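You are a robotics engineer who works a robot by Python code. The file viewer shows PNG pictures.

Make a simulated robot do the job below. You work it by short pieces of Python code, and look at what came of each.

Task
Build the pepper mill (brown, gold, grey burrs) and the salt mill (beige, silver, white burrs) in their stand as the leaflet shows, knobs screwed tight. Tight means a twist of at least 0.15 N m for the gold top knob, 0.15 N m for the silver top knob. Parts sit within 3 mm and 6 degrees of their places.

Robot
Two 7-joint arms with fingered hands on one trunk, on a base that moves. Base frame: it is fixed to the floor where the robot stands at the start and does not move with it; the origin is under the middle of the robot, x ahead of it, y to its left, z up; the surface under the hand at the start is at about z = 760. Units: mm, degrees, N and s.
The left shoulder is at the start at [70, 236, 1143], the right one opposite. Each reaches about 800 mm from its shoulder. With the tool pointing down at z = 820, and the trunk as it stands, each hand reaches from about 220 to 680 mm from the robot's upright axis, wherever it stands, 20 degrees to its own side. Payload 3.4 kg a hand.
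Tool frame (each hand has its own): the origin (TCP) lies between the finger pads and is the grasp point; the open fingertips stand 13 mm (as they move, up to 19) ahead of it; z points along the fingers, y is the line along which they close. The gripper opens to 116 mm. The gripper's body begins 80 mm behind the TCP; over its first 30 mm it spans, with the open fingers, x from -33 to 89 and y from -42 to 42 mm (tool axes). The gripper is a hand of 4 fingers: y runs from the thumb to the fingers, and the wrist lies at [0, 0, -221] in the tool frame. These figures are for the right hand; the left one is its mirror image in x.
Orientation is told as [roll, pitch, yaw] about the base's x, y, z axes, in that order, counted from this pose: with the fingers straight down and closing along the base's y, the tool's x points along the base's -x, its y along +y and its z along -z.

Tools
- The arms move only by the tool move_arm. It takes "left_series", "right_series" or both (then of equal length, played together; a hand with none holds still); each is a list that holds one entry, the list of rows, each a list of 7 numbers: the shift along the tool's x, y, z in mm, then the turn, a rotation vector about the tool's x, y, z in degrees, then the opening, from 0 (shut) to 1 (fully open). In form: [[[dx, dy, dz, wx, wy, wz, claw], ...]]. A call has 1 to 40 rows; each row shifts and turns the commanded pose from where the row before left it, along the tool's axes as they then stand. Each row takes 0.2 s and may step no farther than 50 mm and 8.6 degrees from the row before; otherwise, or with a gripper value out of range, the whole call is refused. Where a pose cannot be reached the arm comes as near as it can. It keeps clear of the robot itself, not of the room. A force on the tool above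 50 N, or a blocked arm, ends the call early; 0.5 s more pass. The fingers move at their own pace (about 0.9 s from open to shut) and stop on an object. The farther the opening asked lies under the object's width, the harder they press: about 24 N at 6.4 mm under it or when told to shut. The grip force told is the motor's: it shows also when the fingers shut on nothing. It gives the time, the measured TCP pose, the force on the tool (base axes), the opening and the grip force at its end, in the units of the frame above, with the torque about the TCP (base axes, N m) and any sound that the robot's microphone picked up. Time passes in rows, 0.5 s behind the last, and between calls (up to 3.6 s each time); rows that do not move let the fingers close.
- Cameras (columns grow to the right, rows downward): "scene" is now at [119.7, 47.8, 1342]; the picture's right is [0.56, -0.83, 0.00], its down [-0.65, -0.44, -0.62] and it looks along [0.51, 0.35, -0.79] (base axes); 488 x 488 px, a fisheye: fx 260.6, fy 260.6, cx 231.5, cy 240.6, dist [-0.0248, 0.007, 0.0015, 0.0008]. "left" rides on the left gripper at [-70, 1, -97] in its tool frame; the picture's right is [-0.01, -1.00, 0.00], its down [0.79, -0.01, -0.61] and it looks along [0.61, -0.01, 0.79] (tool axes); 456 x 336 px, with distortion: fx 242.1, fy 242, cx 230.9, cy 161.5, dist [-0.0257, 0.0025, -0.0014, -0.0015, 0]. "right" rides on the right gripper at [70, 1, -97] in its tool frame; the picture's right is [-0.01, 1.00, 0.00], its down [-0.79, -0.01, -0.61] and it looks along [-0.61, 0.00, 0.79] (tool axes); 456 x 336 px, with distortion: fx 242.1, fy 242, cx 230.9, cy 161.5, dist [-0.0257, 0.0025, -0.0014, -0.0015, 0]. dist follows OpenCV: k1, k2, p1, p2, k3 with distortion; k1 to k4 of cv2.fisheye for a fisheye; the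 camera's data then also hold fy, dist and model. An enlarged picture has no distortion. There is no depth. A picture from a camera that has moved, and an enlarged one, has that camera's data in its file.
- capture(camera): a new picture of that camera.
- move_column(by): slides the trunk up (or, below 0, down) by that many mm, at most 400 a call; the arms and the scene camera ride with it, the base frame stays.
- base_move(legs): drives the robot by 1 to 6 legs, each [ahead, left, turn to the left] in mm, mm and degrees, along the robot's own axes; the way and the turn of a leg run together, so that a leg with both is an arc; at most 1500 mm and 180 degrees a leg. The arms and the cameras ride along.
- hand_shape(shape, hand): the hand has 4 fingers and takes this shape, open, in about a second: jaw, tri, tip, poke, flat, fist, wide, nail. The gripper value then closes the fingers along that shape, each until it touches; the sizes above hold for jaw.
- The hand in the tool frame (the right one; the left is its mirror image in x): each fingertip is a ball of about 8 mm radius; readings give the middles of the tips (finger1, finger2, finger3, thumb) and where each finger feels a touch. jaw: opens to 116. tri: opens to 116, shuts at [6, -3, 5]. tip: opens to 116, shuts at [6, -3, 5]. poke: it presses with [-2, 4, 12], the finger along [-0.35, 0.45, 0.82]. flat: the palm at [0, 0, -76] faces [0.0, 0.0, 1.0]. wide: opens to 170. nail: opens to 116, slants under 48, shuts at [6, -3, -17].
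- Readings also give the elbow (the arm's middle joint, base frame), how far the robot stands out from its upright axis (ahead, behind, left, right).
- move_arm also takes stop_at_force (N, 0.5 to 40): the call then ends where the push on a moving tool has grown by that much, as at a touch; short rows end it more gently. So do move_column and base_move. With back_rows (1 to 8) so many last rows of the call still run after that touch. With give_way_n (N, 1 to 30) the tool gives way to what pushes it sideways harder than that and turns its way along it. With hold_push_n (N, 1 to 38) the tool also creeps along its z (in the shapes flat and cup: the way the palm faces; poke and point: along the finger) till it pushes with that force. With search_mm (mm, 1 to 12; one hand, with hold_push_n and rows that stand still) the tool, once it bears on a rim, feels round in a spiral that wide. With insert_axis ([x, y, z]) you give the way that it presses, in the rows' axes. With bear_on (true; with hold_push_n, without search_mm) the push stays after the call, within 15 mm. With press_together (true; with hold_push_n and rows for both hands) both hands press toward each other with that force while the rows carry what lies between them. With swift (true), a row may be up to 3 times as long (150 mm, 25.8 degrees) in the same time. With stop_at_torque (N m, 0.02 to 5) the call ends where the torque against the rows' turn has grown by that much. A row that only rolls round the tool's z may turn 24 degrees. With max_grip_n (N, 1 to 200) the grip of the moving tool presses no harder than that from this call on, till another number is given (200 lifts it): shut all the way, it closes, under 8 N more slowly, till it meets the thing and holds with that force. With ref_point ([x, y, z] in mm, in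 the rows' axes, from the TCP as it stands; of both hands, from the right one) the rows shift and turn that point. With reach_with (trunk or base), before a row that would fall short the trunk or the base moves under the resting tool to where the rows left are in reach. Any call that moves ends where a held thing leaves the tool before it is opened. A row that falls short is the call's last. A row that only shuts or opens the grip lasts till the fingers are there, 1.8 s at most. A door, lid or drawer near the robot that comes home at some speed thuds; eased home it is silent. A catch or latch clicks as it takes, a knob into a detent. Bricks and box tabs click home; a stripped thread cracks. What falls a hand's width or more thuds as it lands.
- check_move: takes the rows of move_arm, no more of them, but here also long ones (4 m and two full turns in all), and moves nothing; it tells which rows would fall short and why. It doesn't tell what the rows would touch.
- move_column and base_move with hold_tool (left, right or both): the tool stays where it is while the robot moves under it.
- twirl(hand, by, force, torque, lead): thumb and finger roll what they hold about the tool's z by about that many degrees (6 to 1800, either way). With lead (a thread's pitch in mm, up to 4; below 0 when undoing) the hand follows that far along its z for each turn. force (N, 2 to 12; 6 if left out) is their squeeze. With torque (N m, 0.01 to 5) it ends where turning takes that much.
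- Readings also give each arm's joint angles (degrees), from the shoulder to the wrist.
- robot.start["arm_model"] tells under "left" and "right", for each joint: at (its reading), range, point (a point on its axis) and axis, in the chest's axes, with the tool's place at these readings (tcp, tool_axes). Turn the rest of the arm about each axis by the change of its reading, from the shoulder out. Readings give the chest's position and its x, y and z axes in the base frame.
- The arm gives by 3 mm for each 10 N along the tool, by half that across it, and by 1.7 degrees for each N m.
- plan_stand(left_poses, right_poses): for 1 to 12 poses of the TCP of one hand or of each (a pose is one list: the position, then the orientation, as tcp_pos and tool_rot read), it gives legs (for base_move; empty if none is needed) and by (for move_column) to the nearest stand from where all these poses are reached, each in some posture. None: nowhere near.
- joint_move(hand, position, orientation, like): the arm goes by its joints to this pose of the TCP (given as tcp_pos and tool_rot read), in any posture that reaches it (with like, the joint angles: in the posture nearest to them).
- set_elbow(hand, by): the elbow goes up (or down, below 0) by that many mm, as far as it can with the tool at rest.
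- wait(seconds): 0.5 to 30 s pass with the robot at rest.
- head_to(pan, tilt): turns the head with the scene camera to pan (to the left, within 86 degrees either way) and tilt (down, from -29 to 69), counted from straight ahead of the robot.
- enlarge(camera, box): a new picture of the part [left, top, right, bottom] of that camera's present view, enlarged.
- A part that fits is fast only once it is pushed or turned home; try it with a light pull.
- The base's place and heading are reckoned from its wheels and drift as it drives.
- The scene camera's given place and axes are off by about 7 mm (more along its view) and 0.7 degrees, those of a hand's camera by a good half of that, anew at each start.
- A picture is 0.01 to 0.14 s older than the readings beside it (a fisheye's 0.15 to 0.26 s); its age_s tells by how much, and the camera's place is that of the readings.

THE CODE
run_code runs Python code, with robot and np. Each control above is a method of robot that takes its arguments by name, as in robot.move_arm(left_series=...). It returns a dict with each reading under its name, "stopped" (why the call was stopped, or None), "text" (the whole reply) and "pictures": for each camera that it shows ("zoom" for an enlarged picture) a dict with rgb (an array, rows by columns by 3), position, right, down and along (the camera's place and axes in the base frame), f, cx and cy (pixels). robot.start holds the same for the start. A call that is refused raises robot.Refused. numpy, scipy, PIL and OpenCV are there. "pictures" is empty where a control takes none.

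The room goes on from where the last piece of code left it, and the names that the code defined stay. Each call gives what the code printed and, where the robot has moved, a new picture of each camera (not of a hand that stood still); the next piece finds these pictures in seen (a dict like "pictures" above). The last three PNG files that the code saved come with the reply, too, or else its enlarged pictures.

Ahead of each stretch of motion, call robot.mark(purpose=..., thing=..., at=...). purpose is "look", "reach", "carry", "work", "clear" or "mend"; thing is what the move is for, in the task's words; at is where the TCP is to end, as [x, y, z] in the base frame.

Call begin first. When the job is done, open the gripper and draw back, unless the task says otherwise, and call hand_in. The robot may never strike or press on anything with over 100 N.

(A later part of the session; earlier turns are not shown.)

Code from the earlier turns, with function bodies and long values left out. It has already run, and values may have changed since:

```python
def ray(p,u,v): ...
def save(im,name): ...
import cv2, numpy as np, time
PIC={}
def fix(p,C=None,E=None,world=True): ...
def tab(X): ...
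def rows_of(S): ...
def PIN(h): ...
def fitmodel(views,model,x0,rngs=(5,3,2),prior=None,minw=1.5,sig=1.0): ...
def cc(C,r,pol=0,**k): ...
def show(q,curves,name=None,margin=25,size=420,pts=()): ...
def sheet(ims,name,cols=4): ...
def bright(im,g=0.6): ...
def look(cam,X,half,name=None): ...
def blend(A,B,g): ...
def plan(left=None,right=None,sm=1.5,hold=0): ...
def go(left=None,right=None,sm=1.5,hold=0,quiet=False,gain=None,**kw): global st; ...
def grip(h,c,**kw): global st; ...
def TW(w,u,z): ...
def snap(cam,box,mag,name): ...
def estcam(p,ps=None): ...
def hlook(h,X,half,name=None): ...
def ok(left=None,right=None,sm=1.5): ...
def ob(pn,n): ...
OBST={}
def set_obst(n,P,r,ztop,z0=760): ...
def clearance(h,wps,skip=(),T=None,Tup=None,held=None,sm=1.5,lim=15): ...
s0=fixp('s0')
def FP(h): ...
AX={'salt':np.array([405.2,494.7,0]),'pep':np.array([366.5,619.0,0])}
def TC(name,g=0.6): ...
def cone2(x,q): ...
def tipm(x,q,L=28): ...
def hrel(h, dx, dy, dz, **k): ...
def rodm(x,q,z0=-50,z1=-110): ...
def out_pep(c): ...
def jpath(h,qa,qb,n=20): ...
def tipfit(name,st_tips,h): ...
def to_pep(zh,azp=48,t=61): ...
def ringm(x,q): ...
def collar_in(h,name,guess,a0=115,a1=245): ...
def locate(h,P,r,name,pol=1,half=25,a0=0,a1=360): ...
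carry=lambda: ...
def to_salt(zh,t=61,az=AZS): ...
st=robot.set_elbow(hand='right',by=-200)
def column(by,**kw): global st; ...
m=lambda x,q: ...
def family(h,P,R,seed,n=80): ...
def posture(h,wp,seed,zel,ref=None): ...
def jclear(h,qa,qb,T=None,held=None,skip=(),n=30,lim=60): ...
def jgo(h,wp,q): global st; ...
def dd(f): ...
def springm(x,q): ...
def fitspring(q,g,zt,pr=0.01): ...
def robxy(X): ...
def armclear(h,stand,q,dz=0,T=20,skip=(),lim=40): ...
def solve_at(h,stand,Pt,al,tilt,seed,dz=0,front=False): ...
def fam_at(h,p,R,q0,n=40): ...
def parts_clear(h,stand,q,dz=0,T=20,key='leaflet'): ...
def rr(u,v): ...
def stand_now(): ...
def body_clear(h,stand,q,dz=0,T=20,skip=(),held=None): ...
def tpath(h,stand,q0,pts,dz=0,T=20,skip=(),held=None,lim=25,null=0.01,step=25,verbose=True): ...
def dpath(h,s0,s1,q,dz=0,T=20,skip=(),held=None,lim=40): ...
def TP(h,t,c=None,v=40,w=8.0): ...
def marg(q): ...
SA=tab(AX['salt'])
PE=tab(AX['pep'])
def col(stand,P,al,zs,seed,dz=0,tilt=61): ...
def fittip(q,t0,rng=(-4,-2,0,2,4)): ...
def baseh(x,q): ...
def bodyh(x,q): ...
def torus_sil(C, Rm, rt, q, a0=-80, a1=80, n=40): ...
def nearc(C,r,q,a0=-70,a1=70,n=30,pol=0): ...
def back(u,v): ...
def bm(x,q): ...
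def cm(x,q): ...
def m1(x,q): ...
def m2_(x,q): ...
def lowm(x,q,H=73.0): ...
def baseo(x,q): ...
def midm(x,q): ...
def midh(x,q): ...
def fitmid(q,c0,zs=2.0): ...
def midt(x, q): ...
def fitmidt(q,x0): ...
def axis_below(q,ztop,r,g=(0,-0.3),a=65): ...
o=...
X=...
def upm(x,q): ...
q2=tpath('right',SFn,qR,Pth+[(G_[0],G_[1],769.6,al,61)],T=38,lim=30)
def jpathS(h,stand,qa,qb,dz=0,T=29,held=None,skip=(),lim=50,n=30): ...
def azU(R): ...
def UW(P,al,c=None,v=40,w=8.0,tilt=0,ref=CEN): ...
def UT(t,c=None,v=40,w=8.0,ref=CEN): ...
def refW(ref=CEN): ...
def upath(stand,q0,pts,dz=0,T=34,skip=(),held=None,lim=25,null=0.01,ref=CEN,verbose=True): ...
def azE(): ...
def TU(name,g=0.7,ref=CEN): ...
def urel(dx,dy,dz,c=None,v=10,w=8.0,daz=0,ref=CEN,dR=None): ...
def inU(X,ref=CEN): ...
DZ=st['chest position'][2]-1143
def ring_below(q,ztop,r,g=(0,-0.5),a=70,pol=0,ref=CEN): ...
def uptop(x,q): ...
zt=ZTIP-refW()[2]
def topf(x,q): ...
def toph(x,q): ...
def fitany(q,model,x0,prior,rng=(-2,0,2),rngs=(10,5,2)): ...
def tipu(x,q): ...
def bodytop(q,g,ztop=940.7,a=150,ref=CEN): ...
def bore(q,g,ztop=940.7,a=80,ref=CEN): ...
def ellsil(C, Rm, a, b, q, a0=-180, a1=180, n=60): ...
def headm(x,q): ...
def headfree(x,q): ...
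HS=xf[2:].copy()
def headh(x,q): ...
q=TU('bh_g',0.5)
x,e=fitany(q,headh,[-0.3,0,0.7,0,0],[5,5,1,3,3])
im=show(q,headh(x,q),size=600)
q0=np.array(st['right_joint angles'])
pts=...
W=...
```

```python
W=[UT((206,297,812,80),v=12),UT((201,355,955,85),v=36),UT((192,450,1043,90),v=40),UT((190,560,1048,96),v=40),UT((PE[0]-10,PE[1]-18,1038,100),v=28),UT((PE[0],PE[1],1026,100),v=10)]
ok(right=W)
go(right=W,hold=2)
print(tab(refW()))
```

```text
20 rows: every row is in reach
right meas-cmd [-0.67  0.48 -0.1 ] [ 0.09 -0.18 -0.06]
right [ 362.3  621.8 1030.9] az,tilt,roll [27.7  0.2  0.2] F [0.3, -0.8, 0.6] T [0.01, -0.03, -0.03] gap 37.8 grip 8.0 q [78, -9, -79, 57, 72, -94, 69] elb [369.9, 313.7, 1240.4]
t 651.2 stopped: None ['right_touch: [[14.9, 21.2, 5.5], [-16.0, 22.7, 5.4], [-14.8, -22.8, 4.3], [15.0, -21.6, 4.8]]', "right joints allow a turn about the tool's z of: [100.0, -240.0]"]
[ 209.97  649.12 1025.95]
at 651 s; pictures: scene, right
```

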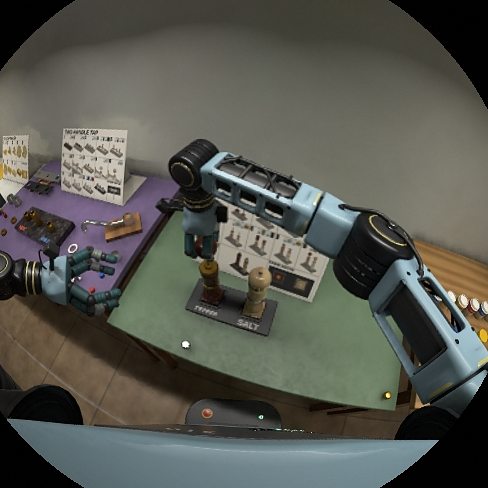

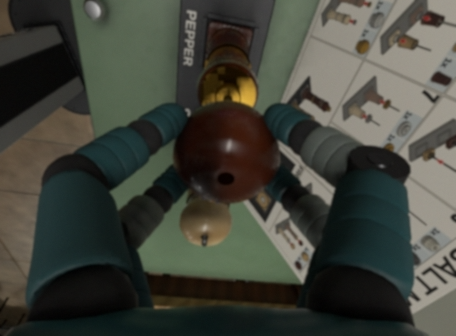

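```python
def chk(n):
    hlook('right',refW()+np.array([0,0,-15]),60,n)
    q=TU(n,0.5)
    x,e=fitany(q,headh,[-0.3,0,1,0,0],[5,5,1,3,3])
    print('head',np.round(x,2),np.round(e,2))
    r=ring_below(q,945.8,22.0,a=75)
    print('plate',r[:2] if isinstance(r,tuple) else r)
    return q,x,r
q,x,r=chk('bh1')
print(r)
dd(ring_below.__code__.co_consts[[i for i,c in enumerate(ring_below.__code__.co_consts) if hasattr(c,'co_code')][0]]) if False else None
xp=r[0]
im=show(q,headh(x,q)+[cc(np.array(xp[:3]),22.0)],size=700)
save(im,'a.png')
```

```text
head [-0.45 -0.34  1.15 -1.29 -0.58] [0.54 0.68]
plate (array([  0.82,   0.03, -80.13]), (0.45917597653131015, 0.775))
(array([  0.82,   0.03, -80.13]), (0.45917597653131015, 0.775))
at 651 s; pictures: a.png
```

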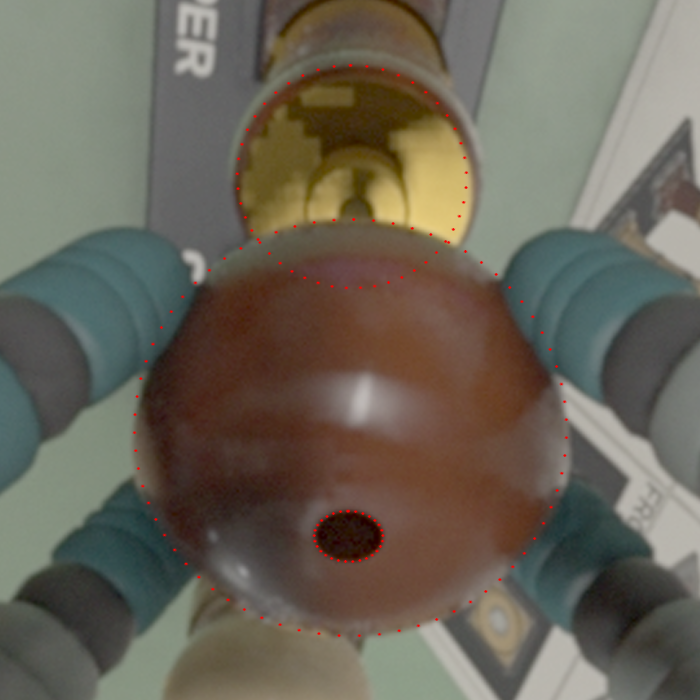

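```python
def plate(q,ztop=945.8,a=80):
    zt=ztop-refW()[2]
    out=[]
    for r0 in (21.6,22.2,22.8):
        m=lambda x,q=None:[cc(np.array([x[0],x[1],zt]),x[2],pol=0,a0=180-a,a1=180+a)]
        try:
            x,e=fitmodel(q,m,[0.8,0.2,r0],(3,2,1.5),prior=np.array([9,9,2.]))
            out.append((np.round(x,2),np.round(e,2)))
        except Exception as ex:
            print('err',ex);break
    return out
dd([c for c in ring_below.__code__.co_consts if hasattr(c,'co_code')][0]) if False else None
import dis
for c in ring_below.__code__.co_consts:
    if hasattr(c,'co_code'):
        print([ (i.opname,i.argrepr) for i in dis.get_instructions(c) if i.argrepr])
```

```text
[('LOAD_GLOBAL', 'cc + NULL'), ('LOAD_FAST', 'x'), ('LOAD_CONST', 'None'), ('LOAD_CONST', '3'), ('LOAD_DEREF', 'r'), ('LOAD_DEREF', 'pol'), ('LOAD_DEREF', 'a'), ('LOAD_DEREF', 'a'), ('LOAD_CONST', '40'), ('LOAD_CONST', "('a0', 'a1', 'n')")]
at 651 s; pictures: none, as the robot has not moved
```

```python
def plate(q,ztop=945.8,a=95,g=(0.8,0.2)):
    zt=ztop-refW()[2]
    out=[]
    for r0 in (21.6,22.2,22.8):
        m=lambda x,q=None:[cc(np.array([x[0],x[1],zt]),x[2],0,a0=-a,a1=a,n=50)]
        x,e=fitmodel(q,m,[g[0],g[1],r0],(3,2,1.5),prior=np.array([9,9,2.]))
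        out.append((np.round(x,2),np.round(e,2)))
    return out
o=plate(q); print(o)
zt=945.8-refW()[2]
z=hlook('right',refW()+np.array([0,0,-80]),30,'bh1p'); q2=TU('bh1p',0.6)
o=plate(q2); print(o)
x_=o[1][0]
im=show(q2,[cc(np.array([x_[0],x_[1],zt]),x_[2])],size=700)
save(im,'a.png')
```

```text
Traceback (most recent call last):
  File "code242", line 9, in <module>
    o=plate(q); print(o)
  File "code242", line 6, in plate
    x,e=fitmodel(q,m,[g[0],g[1],r0],(3,2,1.5),prior=np.array([9,9,2.]))
        ~~~~~~~~^^^^^^^^^^^^^^^^^^^^^^^^^^^^^^^^^^^^^^^^^^^^^^^^^^^^^^^
  File "code5", line 18, in proj
    X=np.atleast_2d(np.array(X,float)); c=(X-p['position'])@Rof(p)
                                             ~^^^^^^^^^^^^
TypeError: string indices must be integers, not 'str'
at 651 s; pictures: none, as the robot has not moved
```

```python
def plate(q,ztop=945.8,a=95,g=(0.8,0.2)):
    zt=ztop-refW()[2]
    out=[]
    for r0 in (21.6,22.2,22.8):
        m=lambda x,q=None:[cc(np.array([x[0],x[1],zt]),x[2],0,a0=-a,a1=a,n=50)]
        x,e=fitmodel([q],m,[g[0],g[1],r0],(3,2,1.5),prior=np.array([9,9,2.]))
        out.append((np.round(x,2),np.round(e,2)))
    return out
o=plate(q); print(o)
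zt=945.8-refW()[2]
z=hlook('right',refW()+np.array([0,0,-80]),30,'bh1p'); q2=TU('bh1p',0.6)
o=plate(q2); print(o)
x_=o[1][0]
im=show(q2,[cc(np.array([x_[0],x_[1],zt]),x_[2])],size=700)
save(im,'a.png')
```

```text
[(array([-0.04, -0.32, 22.86]), array([0.4 , 0.74])), (array([-0.04, -0.32, 22.87]), array([0.4 , 0.74])), (array([-0.05, -0.33, 22.87]), array([0.41, 0.74]))]
[(array([-0.44, -0.03, 22.84]), array([0.6 , 0.64])), (array([-0.39, -0.28, 23.03]), array([0.8, 0.6])), (array([ 0.96,  0.14, 22.9 ]), array([1.46, 0.4 ]))]
at 651 s; pictures: a.png
```

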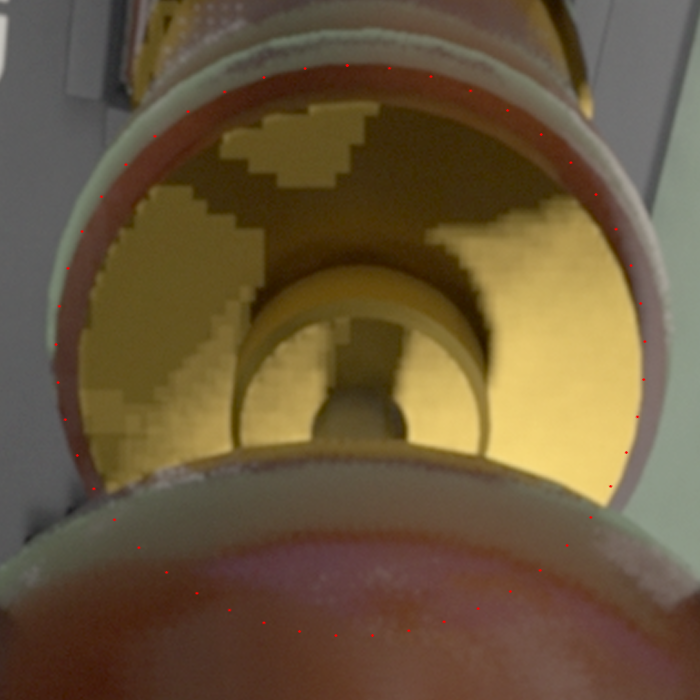

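```python
dd(toph); dd(tipu); dd(cc); dd(fitmodel)
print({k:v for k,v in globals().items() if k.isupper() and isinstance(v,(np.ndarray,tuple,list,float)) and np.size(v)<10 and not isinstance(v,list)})
```

```text
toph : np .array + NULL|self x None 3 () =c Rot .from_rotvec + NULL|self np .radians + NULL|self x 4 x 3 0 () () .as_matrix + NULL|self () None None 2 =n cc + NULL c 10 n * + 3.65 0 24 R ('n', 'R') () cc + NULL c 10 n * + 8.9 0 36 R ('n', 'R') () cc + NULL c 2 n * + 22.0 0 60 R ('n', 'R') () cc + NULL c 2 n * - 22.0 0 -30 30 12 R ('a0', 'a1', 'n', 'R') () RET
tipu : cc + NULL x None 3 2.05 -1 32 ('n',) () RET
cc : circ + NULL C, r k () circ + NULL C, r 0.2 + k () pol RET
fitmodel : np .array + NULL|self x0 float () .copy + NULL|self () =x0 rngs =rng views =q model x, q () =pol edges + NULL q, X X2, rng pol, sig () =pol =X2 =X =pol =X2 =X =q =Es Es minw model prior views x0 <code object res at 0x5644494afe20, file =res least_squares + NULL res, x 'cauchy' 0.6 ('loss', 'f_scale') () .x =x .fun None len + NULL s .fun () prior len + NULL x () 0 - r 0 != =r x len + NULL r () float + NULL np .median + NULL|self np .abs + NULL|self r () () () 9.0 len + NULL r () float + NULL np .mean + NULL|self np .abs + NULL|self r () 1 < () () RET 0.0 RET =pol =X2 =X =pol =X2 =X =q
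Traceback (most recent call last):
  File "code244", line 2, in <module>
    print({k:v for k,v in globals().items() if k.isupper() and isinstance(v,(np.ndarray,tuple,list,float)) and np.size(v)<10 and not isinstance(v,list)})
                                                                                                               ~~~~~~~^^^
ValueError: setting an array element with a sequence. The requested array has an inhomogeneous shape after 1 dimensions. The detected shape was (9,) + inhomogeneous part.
at 651 s; pictures: none, as the robot has not moved
```

```python
def plm(x,q=None):
    c=np.array([x[0],x[1],zt])
    return [cc(c,22.0,0,a0=40,a1=115,n=25),cc(c,22.0,0,a0=-115,a1=-40,n=25),cc(c+[0,0,8],8.9,0,a0=-100,a1=100,n=30)]
for g in ([-1.5,0.45],[-0.5,0.45],[-2.3,0.45]):
    x_,e=fitmodel([q2],plm,g,(8,5,3),prior=np.array([9,9.]))
    print(np.round(x_,2),np.round(e,2))
c=np.array([x_[0],x_[1],zt])
im=show(q2,[cc(c,22.0,n=120),cc(c+[0,0,8],8.9,n=60),cc(c+[0,0,0],8.9,a0=-80,a1=80,n=30),cc(c+[0,0,8],3.65,n=30),cc(c+[0,0,-4],22,a0=-50,a1=50,n=40)],size=900)
save(im,'a.png')
```

```text
[-1.92 -1.08] [0.61 0.72]
[-0.36  0.89] [0.9  0.52]
[-1.92 -1.08] [0.62 0.72]
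at 651 s; pictures: a.png
```

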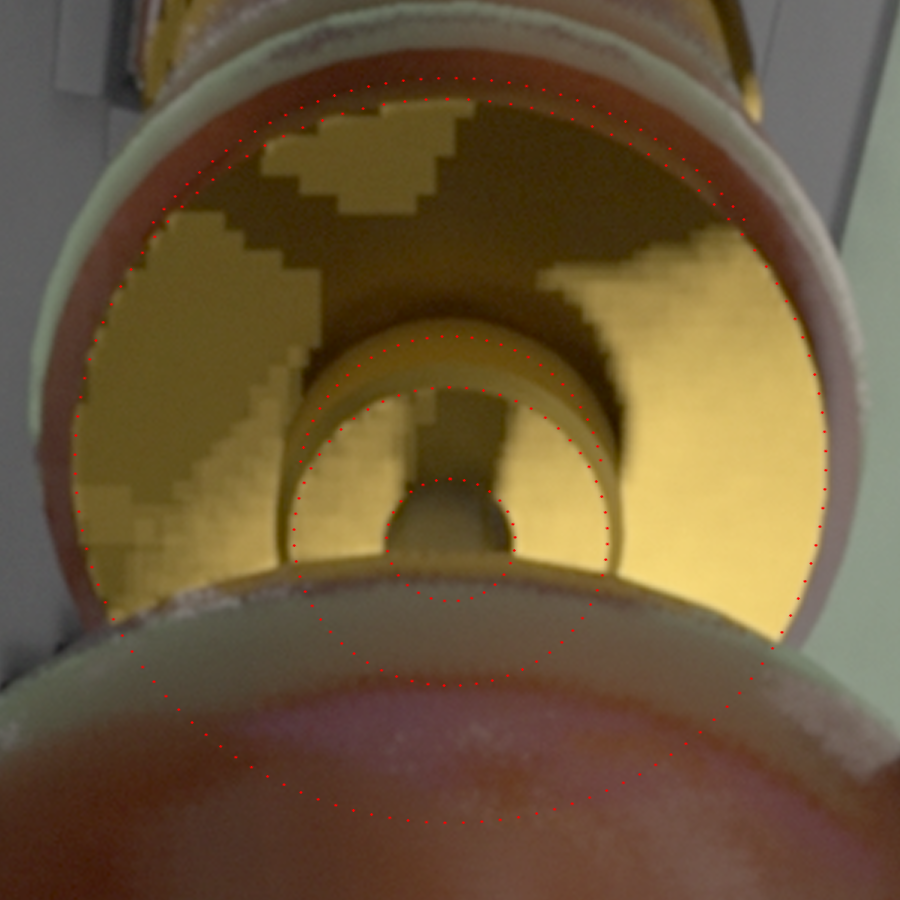

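```python
go(right=[urel(-1.5,-0.7,-6,v=6),urel(-1.5,-0.7,1010-refW()[2],v=6)] if False else [urel(-1.5,-0.7,1010-refW()[2],v=6)],hold=2)
print(tab(refW()))
def chk2(n,g=(-0.4,-0.4)):
    global zt
    zt=945.8-refW()[2]
    hlook('right',refW()+np.array([0,0,zt]),32,n); q2=TU(n,0.6)
    res=[]
    for dx in (-1,0,1):
        x_,e=fitmodel([q2],plm,[g[0]+dx,g[1]],(10,5,3),prior=np.array([9,9.]))
        res.append((e[0]-e[1],x_,e)); print(np.round(x_,2),np.round(e,2))
    x_=min(res,key=lambda r:r[0])[1]
    c=np.array([x_[0],x_[1],zt])
    save(show(q2,[cc(c,22.0,n=120),cc(c+[0,0,8],8.9,n=60),cc(c+[0,0,-4],22,a0=-50,a1=50,n=40)],size=700),'a.png')
    return x_
xp=chk2('bh2')
```

```text
right meas-cmd [ 1.75  0.24 -0.8 ] [-0.04 -0.13 -0.13]
right [ 365.7  620.8 1014.2] az,tilt,roll [1.04 0.22 0.2 ] F [-1.0, 0.3, -0.1] T [-0.05, 0.01, 0.05] gap 37.8 grip 8.0 q [76, -9, -80, 56, 71, -92, 68] elb [370.6, 316.2, 1235.1]
t 652.6 stopped: None ['right_touch: [[14.9, 20.7, 4.8], [-15.8, 22.9, 5.6], [-15.5, -23.0, 5.5], [14.7, -22.7, 5.4]]', "right joints allow a turn about the tool's z of: [110.0, -240.0]"]
[ 211.36  647.69 1009.8 ]
[-0.01  0.48] [0.71 0.72]
[-0.01  0.48] [0.71 0.72]
[-0.01  0.48] [0.7  0.69]
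at 653 s; pictures: scene, right, a.png
```

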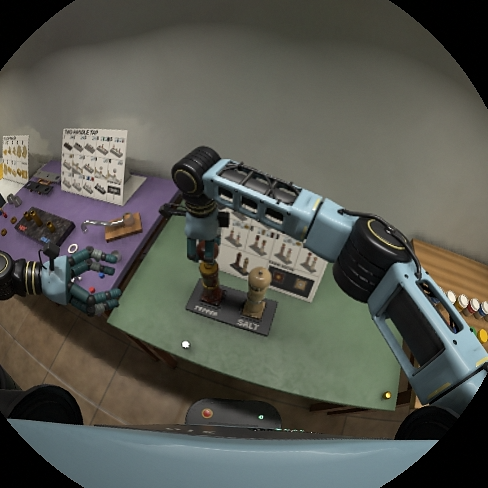

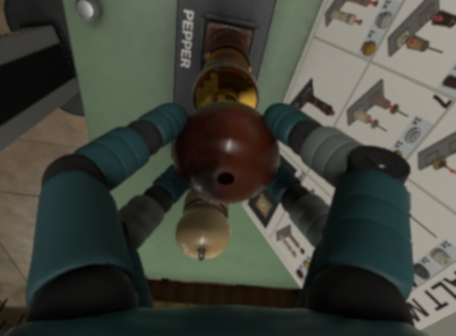

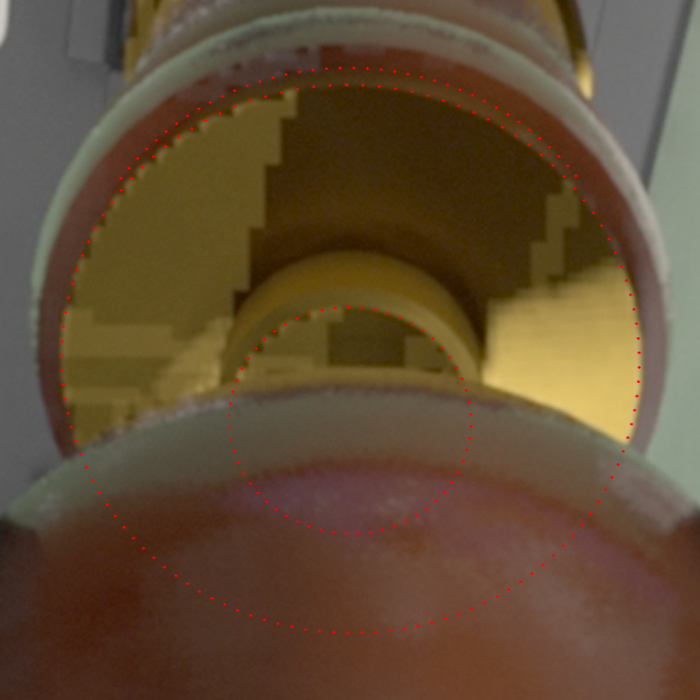

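```python
z0=refW()[2]
go(right=[urel(0.3,0.6,-3,v=3),urel(0.3,0.6,976-z0,v=4)],stop_at_force=2)
print(tab(refW()))
```

```text
right meas-cmd [ 0.78  0.8  -0.3 ] [-0.03 -0.1  -0.1 ]
right [364.5 621.4 980.7] az,tilt,roll [1.04 0.22 0.2 ] F [0.1, -0.2, -0.3] T [-0.01, 0.02, -0.01] gap 37.8 grip 8.0 q [74, -10, -83, 53, 71, -88, 68] elb [361.8, 314.4, 1221.3]
t 655.2 stopped: None ['right_touch: [[15.3, 20.6, 5.1], [-15.3, 22.6, 5.2], [-15.3, -22.3, 5.3], [14.9, -22.2, 5.1]]', "right joints allow a turn about the tool's z of: [110.0, -240.0]"]
[210.96 648.01 975.93]
at 655 s; pictures: scene, right
```

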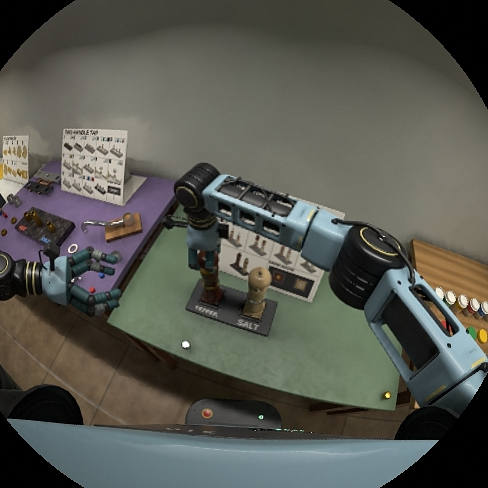

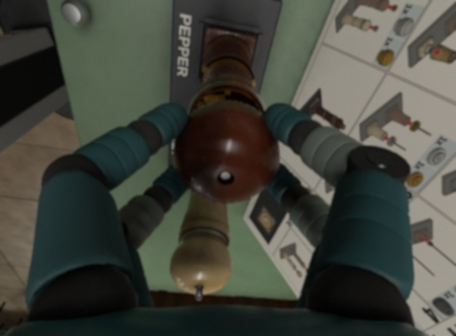

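```python
z0=refW()[2]
go(right=[urel(0,0,961-z0,v=3)],stop_at_force=3)
print(tab(refW()))
hlook('right',refW()+np.array([0,0,12]),35,'bh3'); q=TU('bh3',0.5)
x,e=fitany(q,headh,[-0.3,0,1,0,0],[5,5,3,3,3]); print(np.round(x,2),e)
a=show(q,headh(x,q),size=500)
zl=look('left',TW(PE[0],PE[1],950),55,'bh3l')
save(sheet([a,bright(zl['rgb'],0.6)],'s',cols=2) if False else a,'a.png')
save(bright(zl['rgb'],0.6),'b.png')
```

```text
right meas-cmd [ 0.39  0.8  -0.  ] [-0.02 -0.08 -0.07]
right [364.3 621.6 969. ] az,tilt,roll [1.04 0.22 0.2 ] F [0.1, -0.3, -1.2] T [-0.01, 0.0, -0.02] gap 37.1 grip 7.7 q [72, -10, -83, 52, 70, -87, 67] elb [361.7, 313.5, 1217.4]
t 657.2 stopped: stopped in row 7 (right hand): the force on the tool changed by as much as was asked; the commanded pose now lies on the row's line, as far along as the tool got ['right_touch: [[14.5, 20.5, 4.7], [-16.8, 23.2, 4.8], [-14.4, -23.2, 6.1], [14.8, -22.7, 5.0]]', "right joints allow a turn about the tool's z of: [110.0, -240.0]", "stopped in row 7 (right hand): the force on the tool changed by as much as was asked; the commanded pose now lies on the row's line, as far along as the tool got"]
[211.12 648.17 964.  ]
[ 0.26 -0.49  1.94  0.06 -1.07] (0.4006271761119153, 0.7083333333333334)
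at 657 s; pictures: scene, right, a.png, b.png
```

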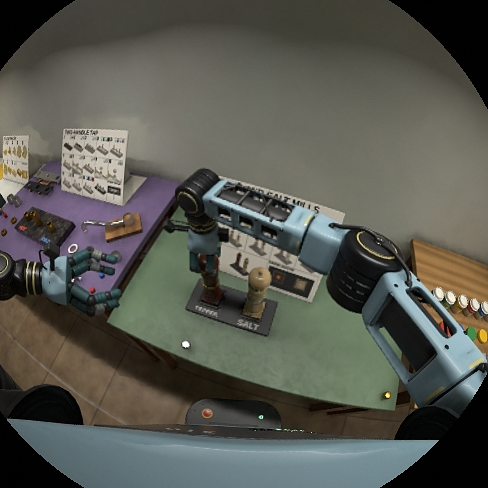

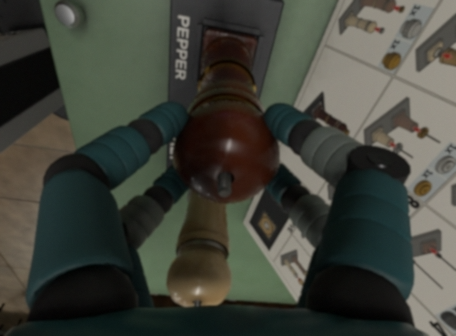

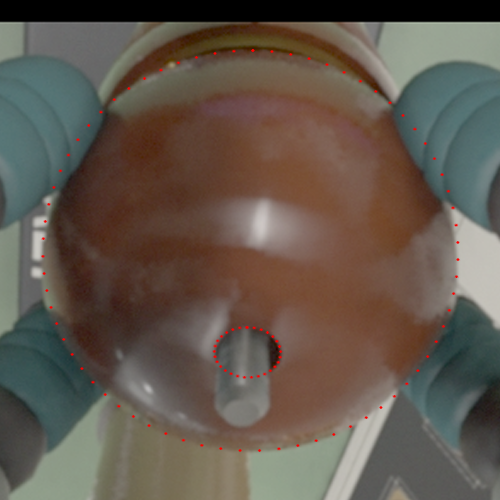

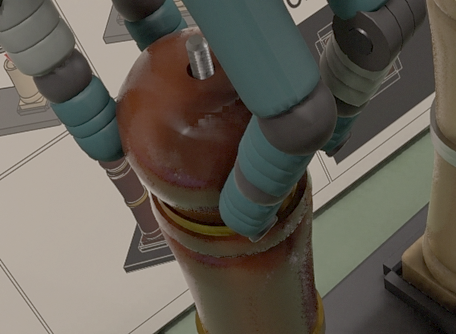

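```python
robot.mark(purpose="clear",thing="brown head",at=[round(float(v)) for v in st['right_tcp_pos']])
grip('right',0.48)
hlook('right',refW()+np.array([0,0,12]),35,'bh4'); q=TU('bh4',0.5)
x,e=fitany(q,headh,[-0.3,0,1,0,0],[5,5,3,3,3]); print(np.round(x,2),e, refW()[2]+x[2]+HS[3])
xt,et=fitany(q,tipu,[0,0,994-refW()[2]],[5,5,3]); print('tip',np.round(xt,2),et)
save(show(q,headh(x,q)+tipu(xt,q),size=600),'a.png')
zl=look('left',TW(PE[0],PE[1],950),55,'bh4l'); save(bright(zl['rgb'],0.6),'b.png')
zl=look('left',TW(SA[0],SA[1],950),55,'sh4l'); save(bright(zl['rgb'],0.6),'c.png')
print(OBST['salthead'],OBST['saltcap'])
```

```text
right [364.2 621.6 968.9] az,tilt,roll [1.04 0.22 0.2 ] F [0.6, -0.3, -0.4] T [-0.01, 0.01, 0.0] gap 56.4 grip 0.0 q [72, -10, -83, 52, 70, -87, 67] elb [361.7, 313.5, 1217.4]
t 658.5 stopped: None ["right joints allow a turn about the tool's z of: [110.0, -240.0]"]
[[19.5, 36.0, 3.2], [-19.2, 36.0, 5.4], [-18.5, -36.0, 3.3], [18.1, -35.5, 3.9]]
[-0.06 -0.37  1.9  -0.1  -0.28] (0.48580750357322333, 0.7083333333333334) 985.1137376198839
tip [-0.65  0.25 30.15] (0.1541394214541612, 0.8928571428571429)
(array([405.2, 494.7]), 27.3, 946, 978) (array([405.2, 494.7]), 18, 946, 985)
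at 658 s; pictures: scene, right, a.png, b.png, c.png
```

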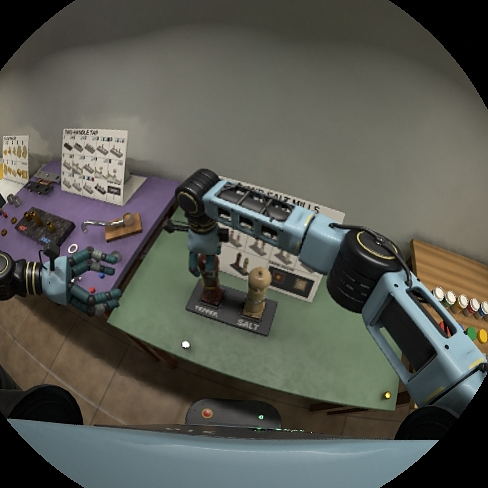

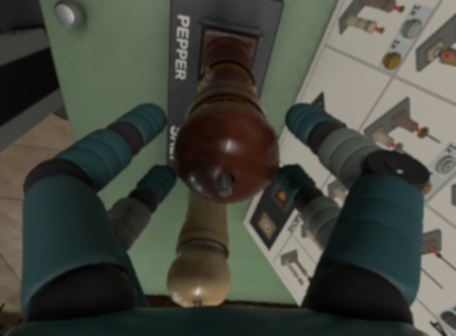

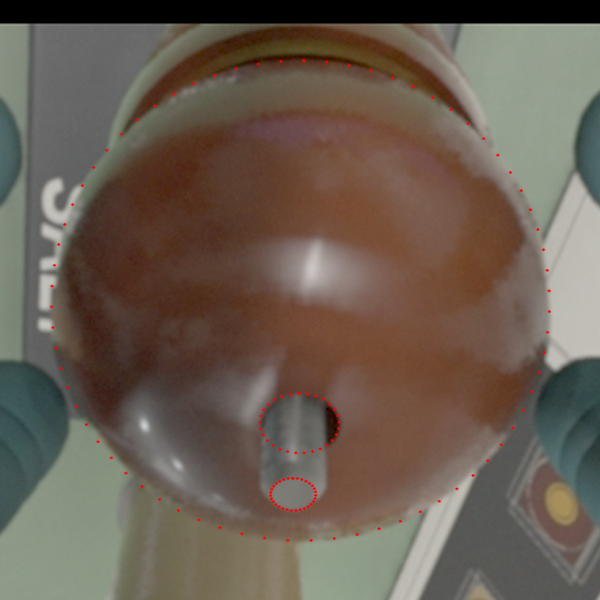

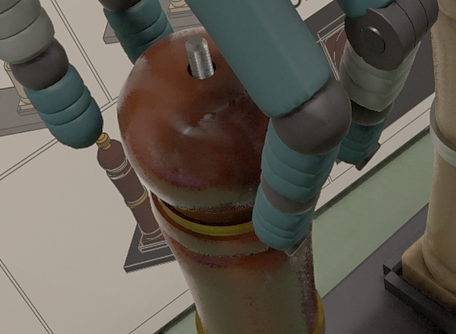

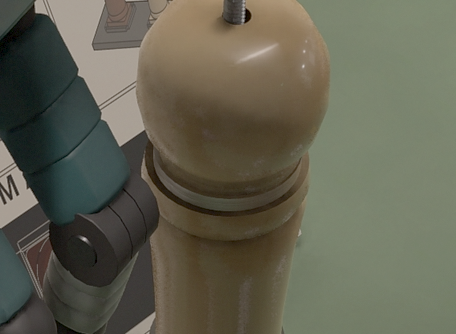

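```python
set_obst('pephead',AX['pep'],27.3,978,946); set_obst('pepcap',AX['pep'],18,985,946)
print(OBST['pephead'])
SK=TW(39,664,770); GK=TW(43,47,770)
a=look('left',SK,25,'sk_l'); b=look('right',SK,25,'sk_r'); c=look('scene',SK,40,'sk_s'); d=look('scene',GK,40,'gk_s')
save(bright(a['rgb'],0.7),'a.png'); save(bright(b['rgb'],0.7),'b.png')
import PIL.Image as I_
im=np.hstack([np.array(I_.fromarray(np.asarray(z['rgb']).astype(np.uint8)).resize((488,488))) for z in (c,d)])
I_.fromarray(im).save('c.png')
```

```text
(array([366.5, 619. ]), 27.3, 946, 978)
at 658 s; pictures: a.png, b.png, c.png
```

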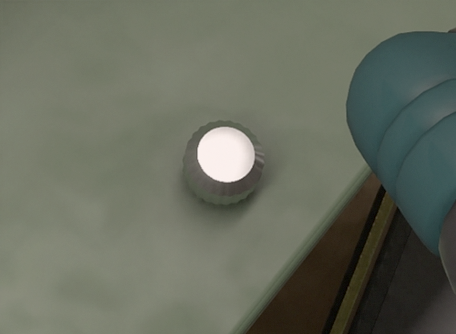

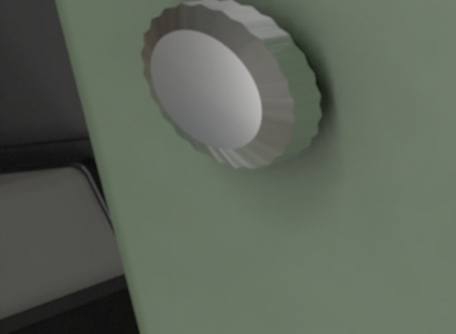

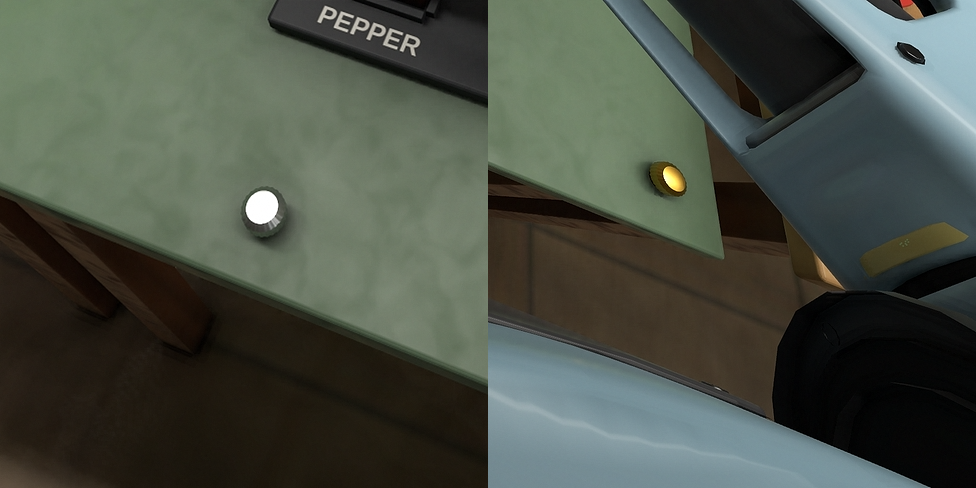

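```python
for n in ('sk_l','sk_r','sk_s'):
    z=estcam(PIC[n]); print(n,np.round(z['position'],1),round(z['f'],1),z['cx'],z['cy'],np.round(np.linalg.norm(z['position']-SK),1), z['rgb'].shape)
def ray(z,u,v):
    d=np.array(z['right'])*(u-z['cx'])/z['f']+np.array(z['down'])*(v-z['cy'])/z['f']+np.array(z['along'])
    return np.array(z['position']),d/np.linalg.norm(d)
def tri_(obs):
    A=np.zeros((3,3));b=np.zeros(3)
    for o,d in obs:
        M=np.eye(3)-np.outer(d,d);A+=M;b+=M@o
    X=np.linalg.solve(A,b)
    return X,[round(float(np.linalg.norm(np.cross(X-o,d))),2) for o,d in obs]
print(type(a),a.keys())
X,r=tri_([ray(a,226,154.5),ray(b,207,89),ray(c,262,207)])
print(X,tab(X),r)
X2,r=tri_([ray(a,226,154.5),ray(b,207,89)]);print(X2,tab(X2),r)
for z,wd in ((a,83),(c,46)):
    print(wd/z['f']*np.linalg.norm(z['position']-X))
L=robot.enlarge(camera='scene',box=[190,225,280,300])
```

```text
Traceback (most recent call last):
  File "code251", line 2, in <module>
    z=estcam(PIC[n]); print(n,np.round(z['position'],1),round(z['f'],1),z['cx'],z['cy'],np.round(np.linalg.norm(z['position']-SK),1), z['rgb'].shape)
  File "code55", line 5, in estcam
    ps=ps or p['est'];m=MOUNT[p['cam']];R=ps[1]@m[1];q=dict(p);q.update(position=ps[0]+ps[1]@m[0],right=R[:,0],down=R[:,1],along=R[:,2]);return fix(q)
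             ~^^^^^^^
KeyError: 'est'
at 658 s; pictures: none, as the robot has not moved
```

```python
dd(look); dd(snap)
for z in (a,b,c):
    print(list(z.keys()),np.round(z['position'],1),round(z['f'],1),z['cx'],z['cy'],np.round(np.linalg.norm(z['position']-SK),1), z['rgb'].shape)
```

```text
look : robot .capture + NULL|self cam ('camera',) () 'pictures' cam =base dict + NULL base () b 'cam' EP 0 b 'ep' fix + NULL b () =q proj + NULL q, X () 0 np .linalg .norm + NULL|self np .asarray + NULL|self X () q 'position' - () =d base 'rgb' .shape None 2 max + NULL half, base 'f' * d / H 12 / () W * H / =hu min + NULL max + NULL u, hu () W, hu - () =u min + NULL max + NULL v, hv () H, hv - () =v zoom + NULL cam, u hu - v, hv - u, hu + v, hv + () z 'cam' EP 0 z 'ep' name z PIC name fix + NULL z () RET
snap : stitch + NULL cam, box mag () =p cam 'scene' bool(!=) EST cam p 'est' pose + NULL st cam () p 'read' p PIC name fix + NULL p () RET
['position', 'right', 'down', 'along', 'f', 'cx', 'cy', 'age_s', 'rgb', 'cam', 'ep'] [ 115.   700.9 1218.5] 1436.6 75.0 -3.7 471.2 (334, 456, 3)
['position', 'right', 'down', 'along', 'f', 'cx', 'cy', 'age_s', 'rgb', 'cam', 'ep'] [ 337.8  684.8 1067.7] 1380.4 1169.4 940.2 344.0 (334, 456, 3)
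['position', 'right', 'down', 'along', 'f', 'cx', 'cy', 'age_s', 'rgb', 'cam', 'ep'] [ 116.9  363.4 1494.4] 1192.7 486.3 -303.0 761.3 (488, 488, 3)
at 658 s; pictures: none, as the robot has not moved
```

```python
def ray(z,u,v):
    d=np.array(z['right'])*(u-z['cx'])/z['f']+np.array(z['down'])*(v-z['cy'])/z['f']+np.array(z['along'])
    return np.array(z['position']),d/np.linalg.norm(d)
def tri_(obs):
    A=np.zeros((3,3));b=np.zeros(3)
    for o,d in obs:
        M=np.eye(3)-np.outer(d,d);A+=M;b+=M@o
    X=np.linalg.solve(A,b)
    return X,[round(float(np.linalg.norm(np.cross(X-o,d))),2) for o,d in obs]
X,r=tri_([ray(a,226,154.5),ray(b,207,89),ray(c,262,207)])
print(X,tab(X),r)
X2,r=tri_([ray(a,226,154.5),ray(b,207,89)]);print(X2,tab(X2),r)
def kn(x,q=None):
    c_=np.array([x[0],x[1],x[2]])
    return [cc(c_,x[3],0,n=40)]
for z,uv in ((a,(226,154.5)),(b,(207,89)),(c,(262,207))):
    o,d=ray(z,*uv)
    for zt_ in (775,778,781):
        P=o+d*(zt_-o[2])/d[2]; print(zt_,np.round(tab(P),1),end=' | ')
    print()
L=robot.enlarge(camera='scene',box=[225,235,300,300])
```

```text
[199.91 583.85 780.84] [ 40.65 664.27 780.84] [0.27, 0.59, 0.34]
[199.92 583.51 780.18] [ 40.56 663.95 780.18] [0.37, 0.37]
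775 [ 41.2 662.7 775. ] | 778 [ 40.8 663.7 778. ] | 781 [ 40.5 664.6 781. ] | 
775 [ 37.5 662.6 775. ] | 778 [ 39.2 663.2 778. ] | 781 [ 40.9 663.7 781. ] | 
775 [ 41.8 666.1 775. ] | 778 [ 41.2 665.4 778. ] | 781 [ 40.6 664.6 781. ] |
at 658 s; pictures: 1176_zoom.png
```

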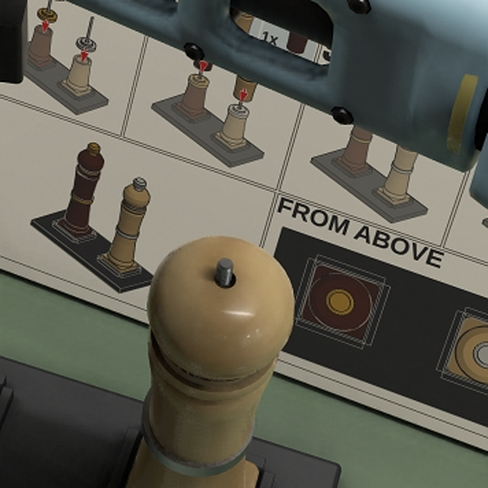

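```python
SKc=np.array([199.9,583.7])
ims=[]
for z in (a,b,c):
    cs=[]
    # centre per view from cap ray
    uv={id(a):(226,154.5),id(b):(207,89),id(c):(262,207)}[id(z)]
    o,d=ray(z,*uv); P=o+d*(780.8-o[2])/d[2]
    for (r_,zz) in ((8.5,780.8),(13,775.5),(13,764.5)):
        cs.append(cc(np.array([P[0],P[1],zz]),r_,n=60))
    zb=dict(z); zb['rgb']=bright(z['rgb'],0.7) if isinstance(bright(z['rgb'],0.7),np.ndarray) else np.array(bright(z['rgb'],0.7))
    ims.append(show(zb,cs,size=600))
for im,n in zip(ims,'abc'): save(im,n+'.png')
```

```text
at 658 s; pictures: a.png, b.png, c.png
```

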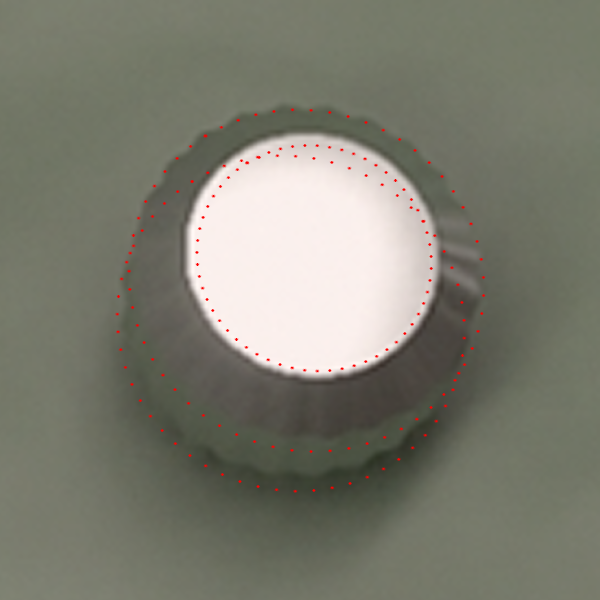

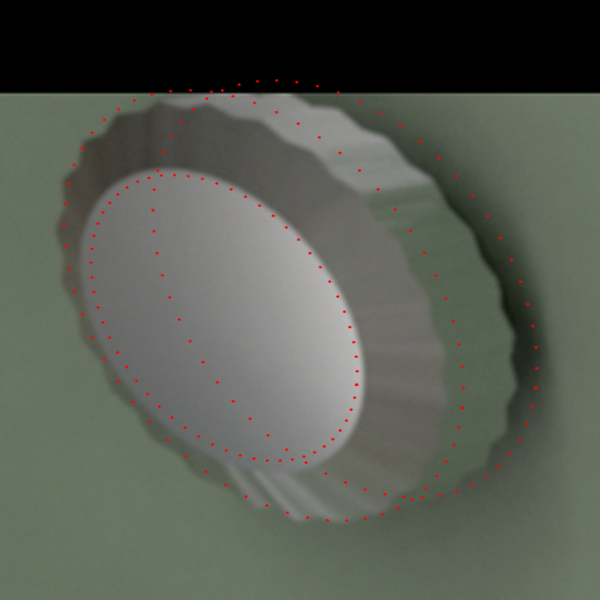

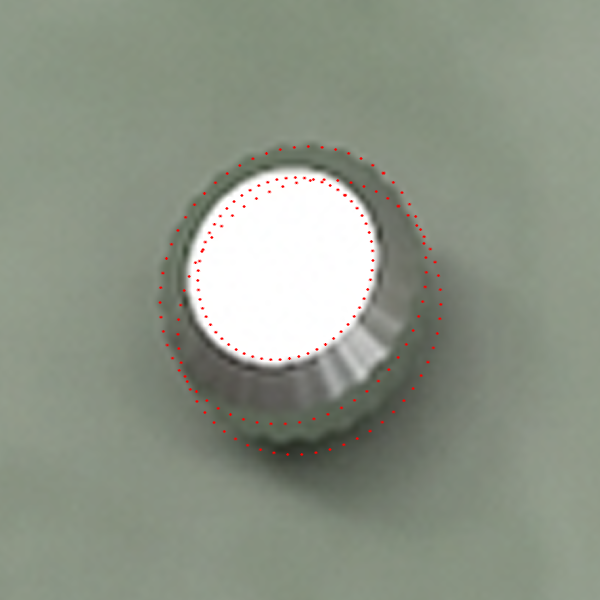

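```python
o,dv=ray(d,185,178); GKp=o+dv*(780.8-o[2])/dv[2]; print(tab(GKp))
PR=PIN('right'); PL=PIN('left'); print(PR,PL,FP('right'))
print(tab(refW()),tab(refW(PR)))
q0=np.array(st['right_joint angles'])
gw,gu=tab(GKp)[:2]
s0=tab(refW(PR))
pts=[(s0[0],s0[1],964,100),(s0[0],s0[1],1020,100),(170,520,1040,95),(110,300,980,90),(gw,gu+25,860,90),(gw,gu,805,90),(gw,gu,772.5,90),(gw,gu+5,830,90),(110,300,1000,90),(170,520,1050,90),(PE[0],PE[1],1030,100),(PE[0],PE[1],1000,100)]
upath(stand_now(),q0,pts,dz=DZ,ref=PR,skip=('gknob','pephead','pepcap','pepshaft'),lim=60,T=30)
print(LIM if 'LIM' in globals() else None)
print(robot.start['arm_model']['right'] if False else [j['range'] for j in robot.start['arm_model']['right']['joints']] if 'joints' in robot.start['arm_model']['right'] else robot.start['arm_model']['right'].keys())
```

```text
Traceback (most recent call last):
  File "code255", line 1, in <module>
    o,dv=ray(d,185,178); GKp=o+dv*(780.8-o[2])/dv[2]; print(tab(GKp))
         ~~~^^^^^^^^^^^
  File "code253", line 2, in ray
    d=np.array(z['right'])*(u-z['cx'])/z['f']+np.array(z['down'])*(v-z['cy'])/z['f']+np.array(z['along'])
               ~^^^^^^^^^
IndexError: only integers, slices (`:`), ellipsis (`...`), numpy.newaxis (`None`) and integer or boolean arrays are valid indices
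at 658 s; pictures: none, as the robot has not moved
```

```python
o,dv=ray(fix(PIC['gk_s']),185,178); GKp=o+dv*(780.8-o[2])/dv[2]; print(tab(GKp))
PR=PIN('right'); PL=PIN('left'); print(PR,PL,FP('right'))
print(tab(refW()),tab(refW(PR)))
q0=np.array(st['right_joint angles'])
gw,gu=tab(GKp)[:2]
s0=tab(refW(PR))
pts=[(s0[0],s0[1],964,100),(s0[0],s0[1],1020,100),(170,520,1040,95),(110,300,980,90),(gw,gu+25,860,90),(gw,gu,805,90),(gw,gu,772.5,90),(gw,gu+5,830,90),(110,300,1000,90),(170,520,1050,90),(PE[0],PE[1],1030,100),(PE[0],PE[1],1000,100)]
upath(stand_now(),q0,pts,dz=DZ,ref=PR,skip=('gknob','pephead','pepcap','pepshaft'),lim=60,T=30)
am=robot.start['arm_model']
print(type(am['right']), str(am['right'])[:1200])
```

```text
[ 43.9   48.83 780.8 ]
[-19.   0.   5.] [19.  0.  5.] [19.  0.  5.]
[211.12 648.17 964.  ] [214.38 629.45 964.02]
   [214, 629, 964, 100, 0] [73, -11, -83, 50, 71, -87, 66] err 0 marg 12 elb [111, 361, 1217]
   [214, 629, 1020, 100, 0] [78, -10, -81, 55, 74, -92, 68] err 0 marg 12 elb [121, 357, 1242]
   [170, 520, 1040, 95, 0] [77, 17, -81, 97, 79, -97, 88] err 0 marg 18 elb [157, 236, 1236]
   [110, 300, 980, 90, 0] [69, 67, -89, 139, 71, -85, 88] err 0 marg 5 elb [72, 19, 1244]
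   [44, 74, 860, 90, 0] [46, 107, -104, 133, 53, -43, 56] err 13 marg 2 elb [-83, -53, 1322]
   [44, 49, 805, 90, 0] [42, 98, -107, 120, 49, -34, 58] err 0 marg 14 elb [-55, -51, 1294]
   [44, 49, 772, 90, 0] [40, 92, -108, 114, 45, -31, 63] err 0 marg 27 elb [-37, -45, 1270]
   [44, 54, 830, 90, 0] [40, 103, -103, 125, 52, -36, 56] err 0 marg 19 elb [-67, -52, 1311]
   [110, 300, 1000, 90, 0] [61, 67, -76, 140, 73, -91, 87] err 16 marg 2 elb [66, 17, 1231]
   [170, 520, 1050, 90, 0] [78, 17, -80, 97, 80, -97, 93] err 0 marg 6 elb [158, 236, 1242]
   [210, 649, 1030, 100, 0] [82, -15, -85, 47, 80, -90, 67] err 0 marg 8 elb [110, 379, 1260]
   [210, 649, 1000, 100, 0] [80, -16, -87, 45, 79, -87, 66] err 0 marg 7 elb [106, 381, 1247]
   clear {'saltshaft': (35, 2.2), 'pepup': (17, 0.0), 'peptop': (14, 0.0), 'pephub': (18, 0.0), 'salthead': (38, 2.3), 'saltcap': (34, 2.2), 'table': (4, 6.0), 'nbtable': (30, 6.0), 'nbthings': (41, 6.0)}
<class 'dict'> {'at': [90.16, -5.25, -80.93, 66.51, 86.45, -98.29, -18.53], 'range': [[-66.0, 170.0], [-23.0, 147.0], [-147.0, 147.0], [2.0, 144.0], [-164.0, 164.0], [-115.0, 115.0], [-172.0, 172.0]], 'point': [[67.4, -171.3, -0.1], [67.4, -238.2, -0.2], [149.1, -230.7, 0.2], [337.1, -185.0, 5.8], [394.8, -102.7, 18.5], [459.4, 90.9, 49.0], [459.6, 91.0, -6.0]], 'axis': [[0.0, -1.0, -0.0018], [0.0051, 0.0018, -1.0], [0.9958, 0.0914, 0.0053], [0.0094, -0.1587, 0.9873], [0.3134, 0.938, 0.1478], [0.9483, -0.3173, 0.0027], [0.0037, 0.0027, -1.0]], 'slides': [False, False, False, False, False, False, False], 'tcp': [460.3, 91.5, -172.4], 'tool_axes': [[-1.0, -0.0006, -0.0037], [-0.0006, 1.0, 0.0027], [0.0037, 0.0027, -1.0]]}
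at 658 s; pictures: none, as the robot has not moved
```

```python
pts=[(s0[0],s0[1],964,100),(s0[0],s0[1],1022,100),(200,520,1040,95),(200,330,985,90),(130,150,870,90),(gw+8,gu+15,815,90),(gw,gu,800,90),(gw,gu,772.5,90),(gw+3,gu+5,810,90),(130,170,870,120),(200,330,985,190),(205,520,1050,270),(PE[0],PE[1],1035,320),(PE[0],PE[1],1005,320),(PE[0],PE[1],1005,240),(PE[0],PE[1],1005,160),(PE[0],PE[1],1005,80),(PE[0],PE[1],1005,0)]
upath(stand_now(),q0,pts,dz=DZ,ref=PR,skip=('gknob','pephead','pepcap','pepshaft'),lim=60,T=30)
dd(UT); dd(UW); dd(urel); dd(azU); dd(azE); dd(plan); dd(rows_of); dd(blend)
```

```text
[214, 629, 964, 100, 0] [73, -11, -83, 50, 71, -87, 66] err 0 marg 12 elb [111, 361, 1217]
   [214, 629, 1022, 100, 0] [78, -10, -81, 55, 74, -93, 68] err 0 marg 12 elb [121, 357, 1243]
   [200, 520, 1040, 95, 0] [78, 16, -81, 91, 79, -96, 83] err 0 marg 18 elb [158, 238, 1240]
   [200, 330, 985, 90, 0] [72, 55, -85, 118, 76, -86, 77] err 0 marg 20 elb [107, 60, 1238]
   [130, 150, 870, 90, 0] [54, 88, -95, 126, 62, -58, 61] err 0 marg 17 elb [-15, -38, 1267]
   [52, 64, 815, 90, 0] [41, 98, -104, 123, 50, -37, 59] err 0 marg 18 elb [-53, -50, 1295]
   [44, 49, 800, 90, 0] [38, 97, -105, 119, 49, -33, 59] err 0 marg 23 elb [-51, -50, 1291]
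   [44, 49, 772, 90, 0] [37, 92, -105, 114, 45, -31, 63] err 0 marg 27 elb [-36, -45, 1271]
   [47, 54, 810, 90, 0] [37, 98, -102, 121, 50, -35, 59] err 0 marg 23 elb [-53, -50, 1297]
   [130, 170, 870, 120, 0] [44, 87, -87, 128, 59, -60, 35] err 0 marg 16 elb [-10, -35, 1260]
   [200, 330, 985, 190, 0] [63, 61, -77, 124, 74, -89, -23] err 0 marg 14 elb [85, 38, 1227]
   [205, 520, 1050, 270, 0] [82, 25, -84, 97, 83, -94, -93] err 0 marg 21 elb [161, 200, 1260]
   [210, 649, 1035, 320, 0] [85, -7, -89, 55, 85, -89, -153] err 0 marg 16 elb [131, 347, 1270]
   [210, 649, 1005, 320, 0] [83, -8, -91, 54, 84, -86, -153] err 0 marg 15 elb [128, 349, 1257]
   [210, 649, 1005, 240, 0] [82, -5, -90, 63, 82, -87, -67] err 0 marg 16 elb [134, 336, 1252]
   [210, 649, 1005, 160, 0] [81, -10, -89, 57, 81, -87, 12] err 0 marg 13 elb [121, 360, 1250]
   [210, 649, 1005, 80, 0] [80, -16, -87, 43, 80, -87, 84] err 0 marg 7 elb [104, 384, 1251]
   [210, 649, 1005, 0, 0] [79, -12, -85, 47, 77, -88, 163] err 0 marg 7 elb [116, 366, 1246]
   clear {'saltshaft': (29, 2.3), 'pepup': (17, 0.0), 'peptop': (14, 0.0), 'pephub': (18, 0.0), 'salthead': (34, 2.4), 'saltcap': (31, 2.3), 'table': (4, 7.0), 'nbtable': (30, 7.0), 'nbthings': (41, 7.0)}
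UT : UW + NULL TW + NULL t None 3 () t 3 c, v w len + NULL t () 4 bool(>) t 4 ref () RET 0 ref () RET
UW : Rtilt + NULL 'right' al TH + EPT EP 0 2 - tilt () =R WP + NULL W2 + NULL np .asarray + NULL|self P float () () R, ref @ - R, c v, w () RET
urel : EST 'right' azE + NULL () =az Rz + NULL daz () R @ =R2 dR Rz + NULL az () dR @ Rz + NULL az () @ R2 @ =R2 WP + NULL p, R ref @ + Rz + NULL az () np .array + NULL|self dx, dy dz float () @ + R2, ref @ - R2, c v, w () RET
azU : R None None 2 None None 0 =x np .degrees + NULL|self np .arccos + NULL|self np .clip + NULL|self z 2 -1 1 () () () =t t 25 bool(>) azt + NULL 'right' R () 0 t RET np .degrees + NULL|self np .arctan2 + NULL|self x 1 x 0 () () t RET
azE : azU + NULL EST 'right' 1 () 0 RET
plan : 'left' left 'right' right w h, w =W =h =w max + NULL sm <code object <genexpr> at 0x7f90f1647b90 W .items + NULL|self () () () =n W .items + NULL|self () h sample + NULL h, w n sm EST h ('start',) () =S =h =w S h S, h -1 hold * += S RET =w =h =w =h
rows_of : zip + NULL S None -1 S 1 None () map + NULL float a 1 .T b 0 a 0 - @ () map + NULL float np .degrees + NULL|self Rot .from_matrix + NULL|self a 1 .T b 1 @ () .as_rotvec + NULL|self () () () b 2 =b =a RET =b =a
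blend : A 0 g, B 0 A 0 - * + A 1 Rot .from_rotvec + NULL|self g Rot .from_matrix + NULL|self A 1 .T B 1 @ () .as_rotvec + NULL|self () * () .as_matrix + NULL|self () @ RET
at 658 s; pictures: none, as the robot has not moved
```

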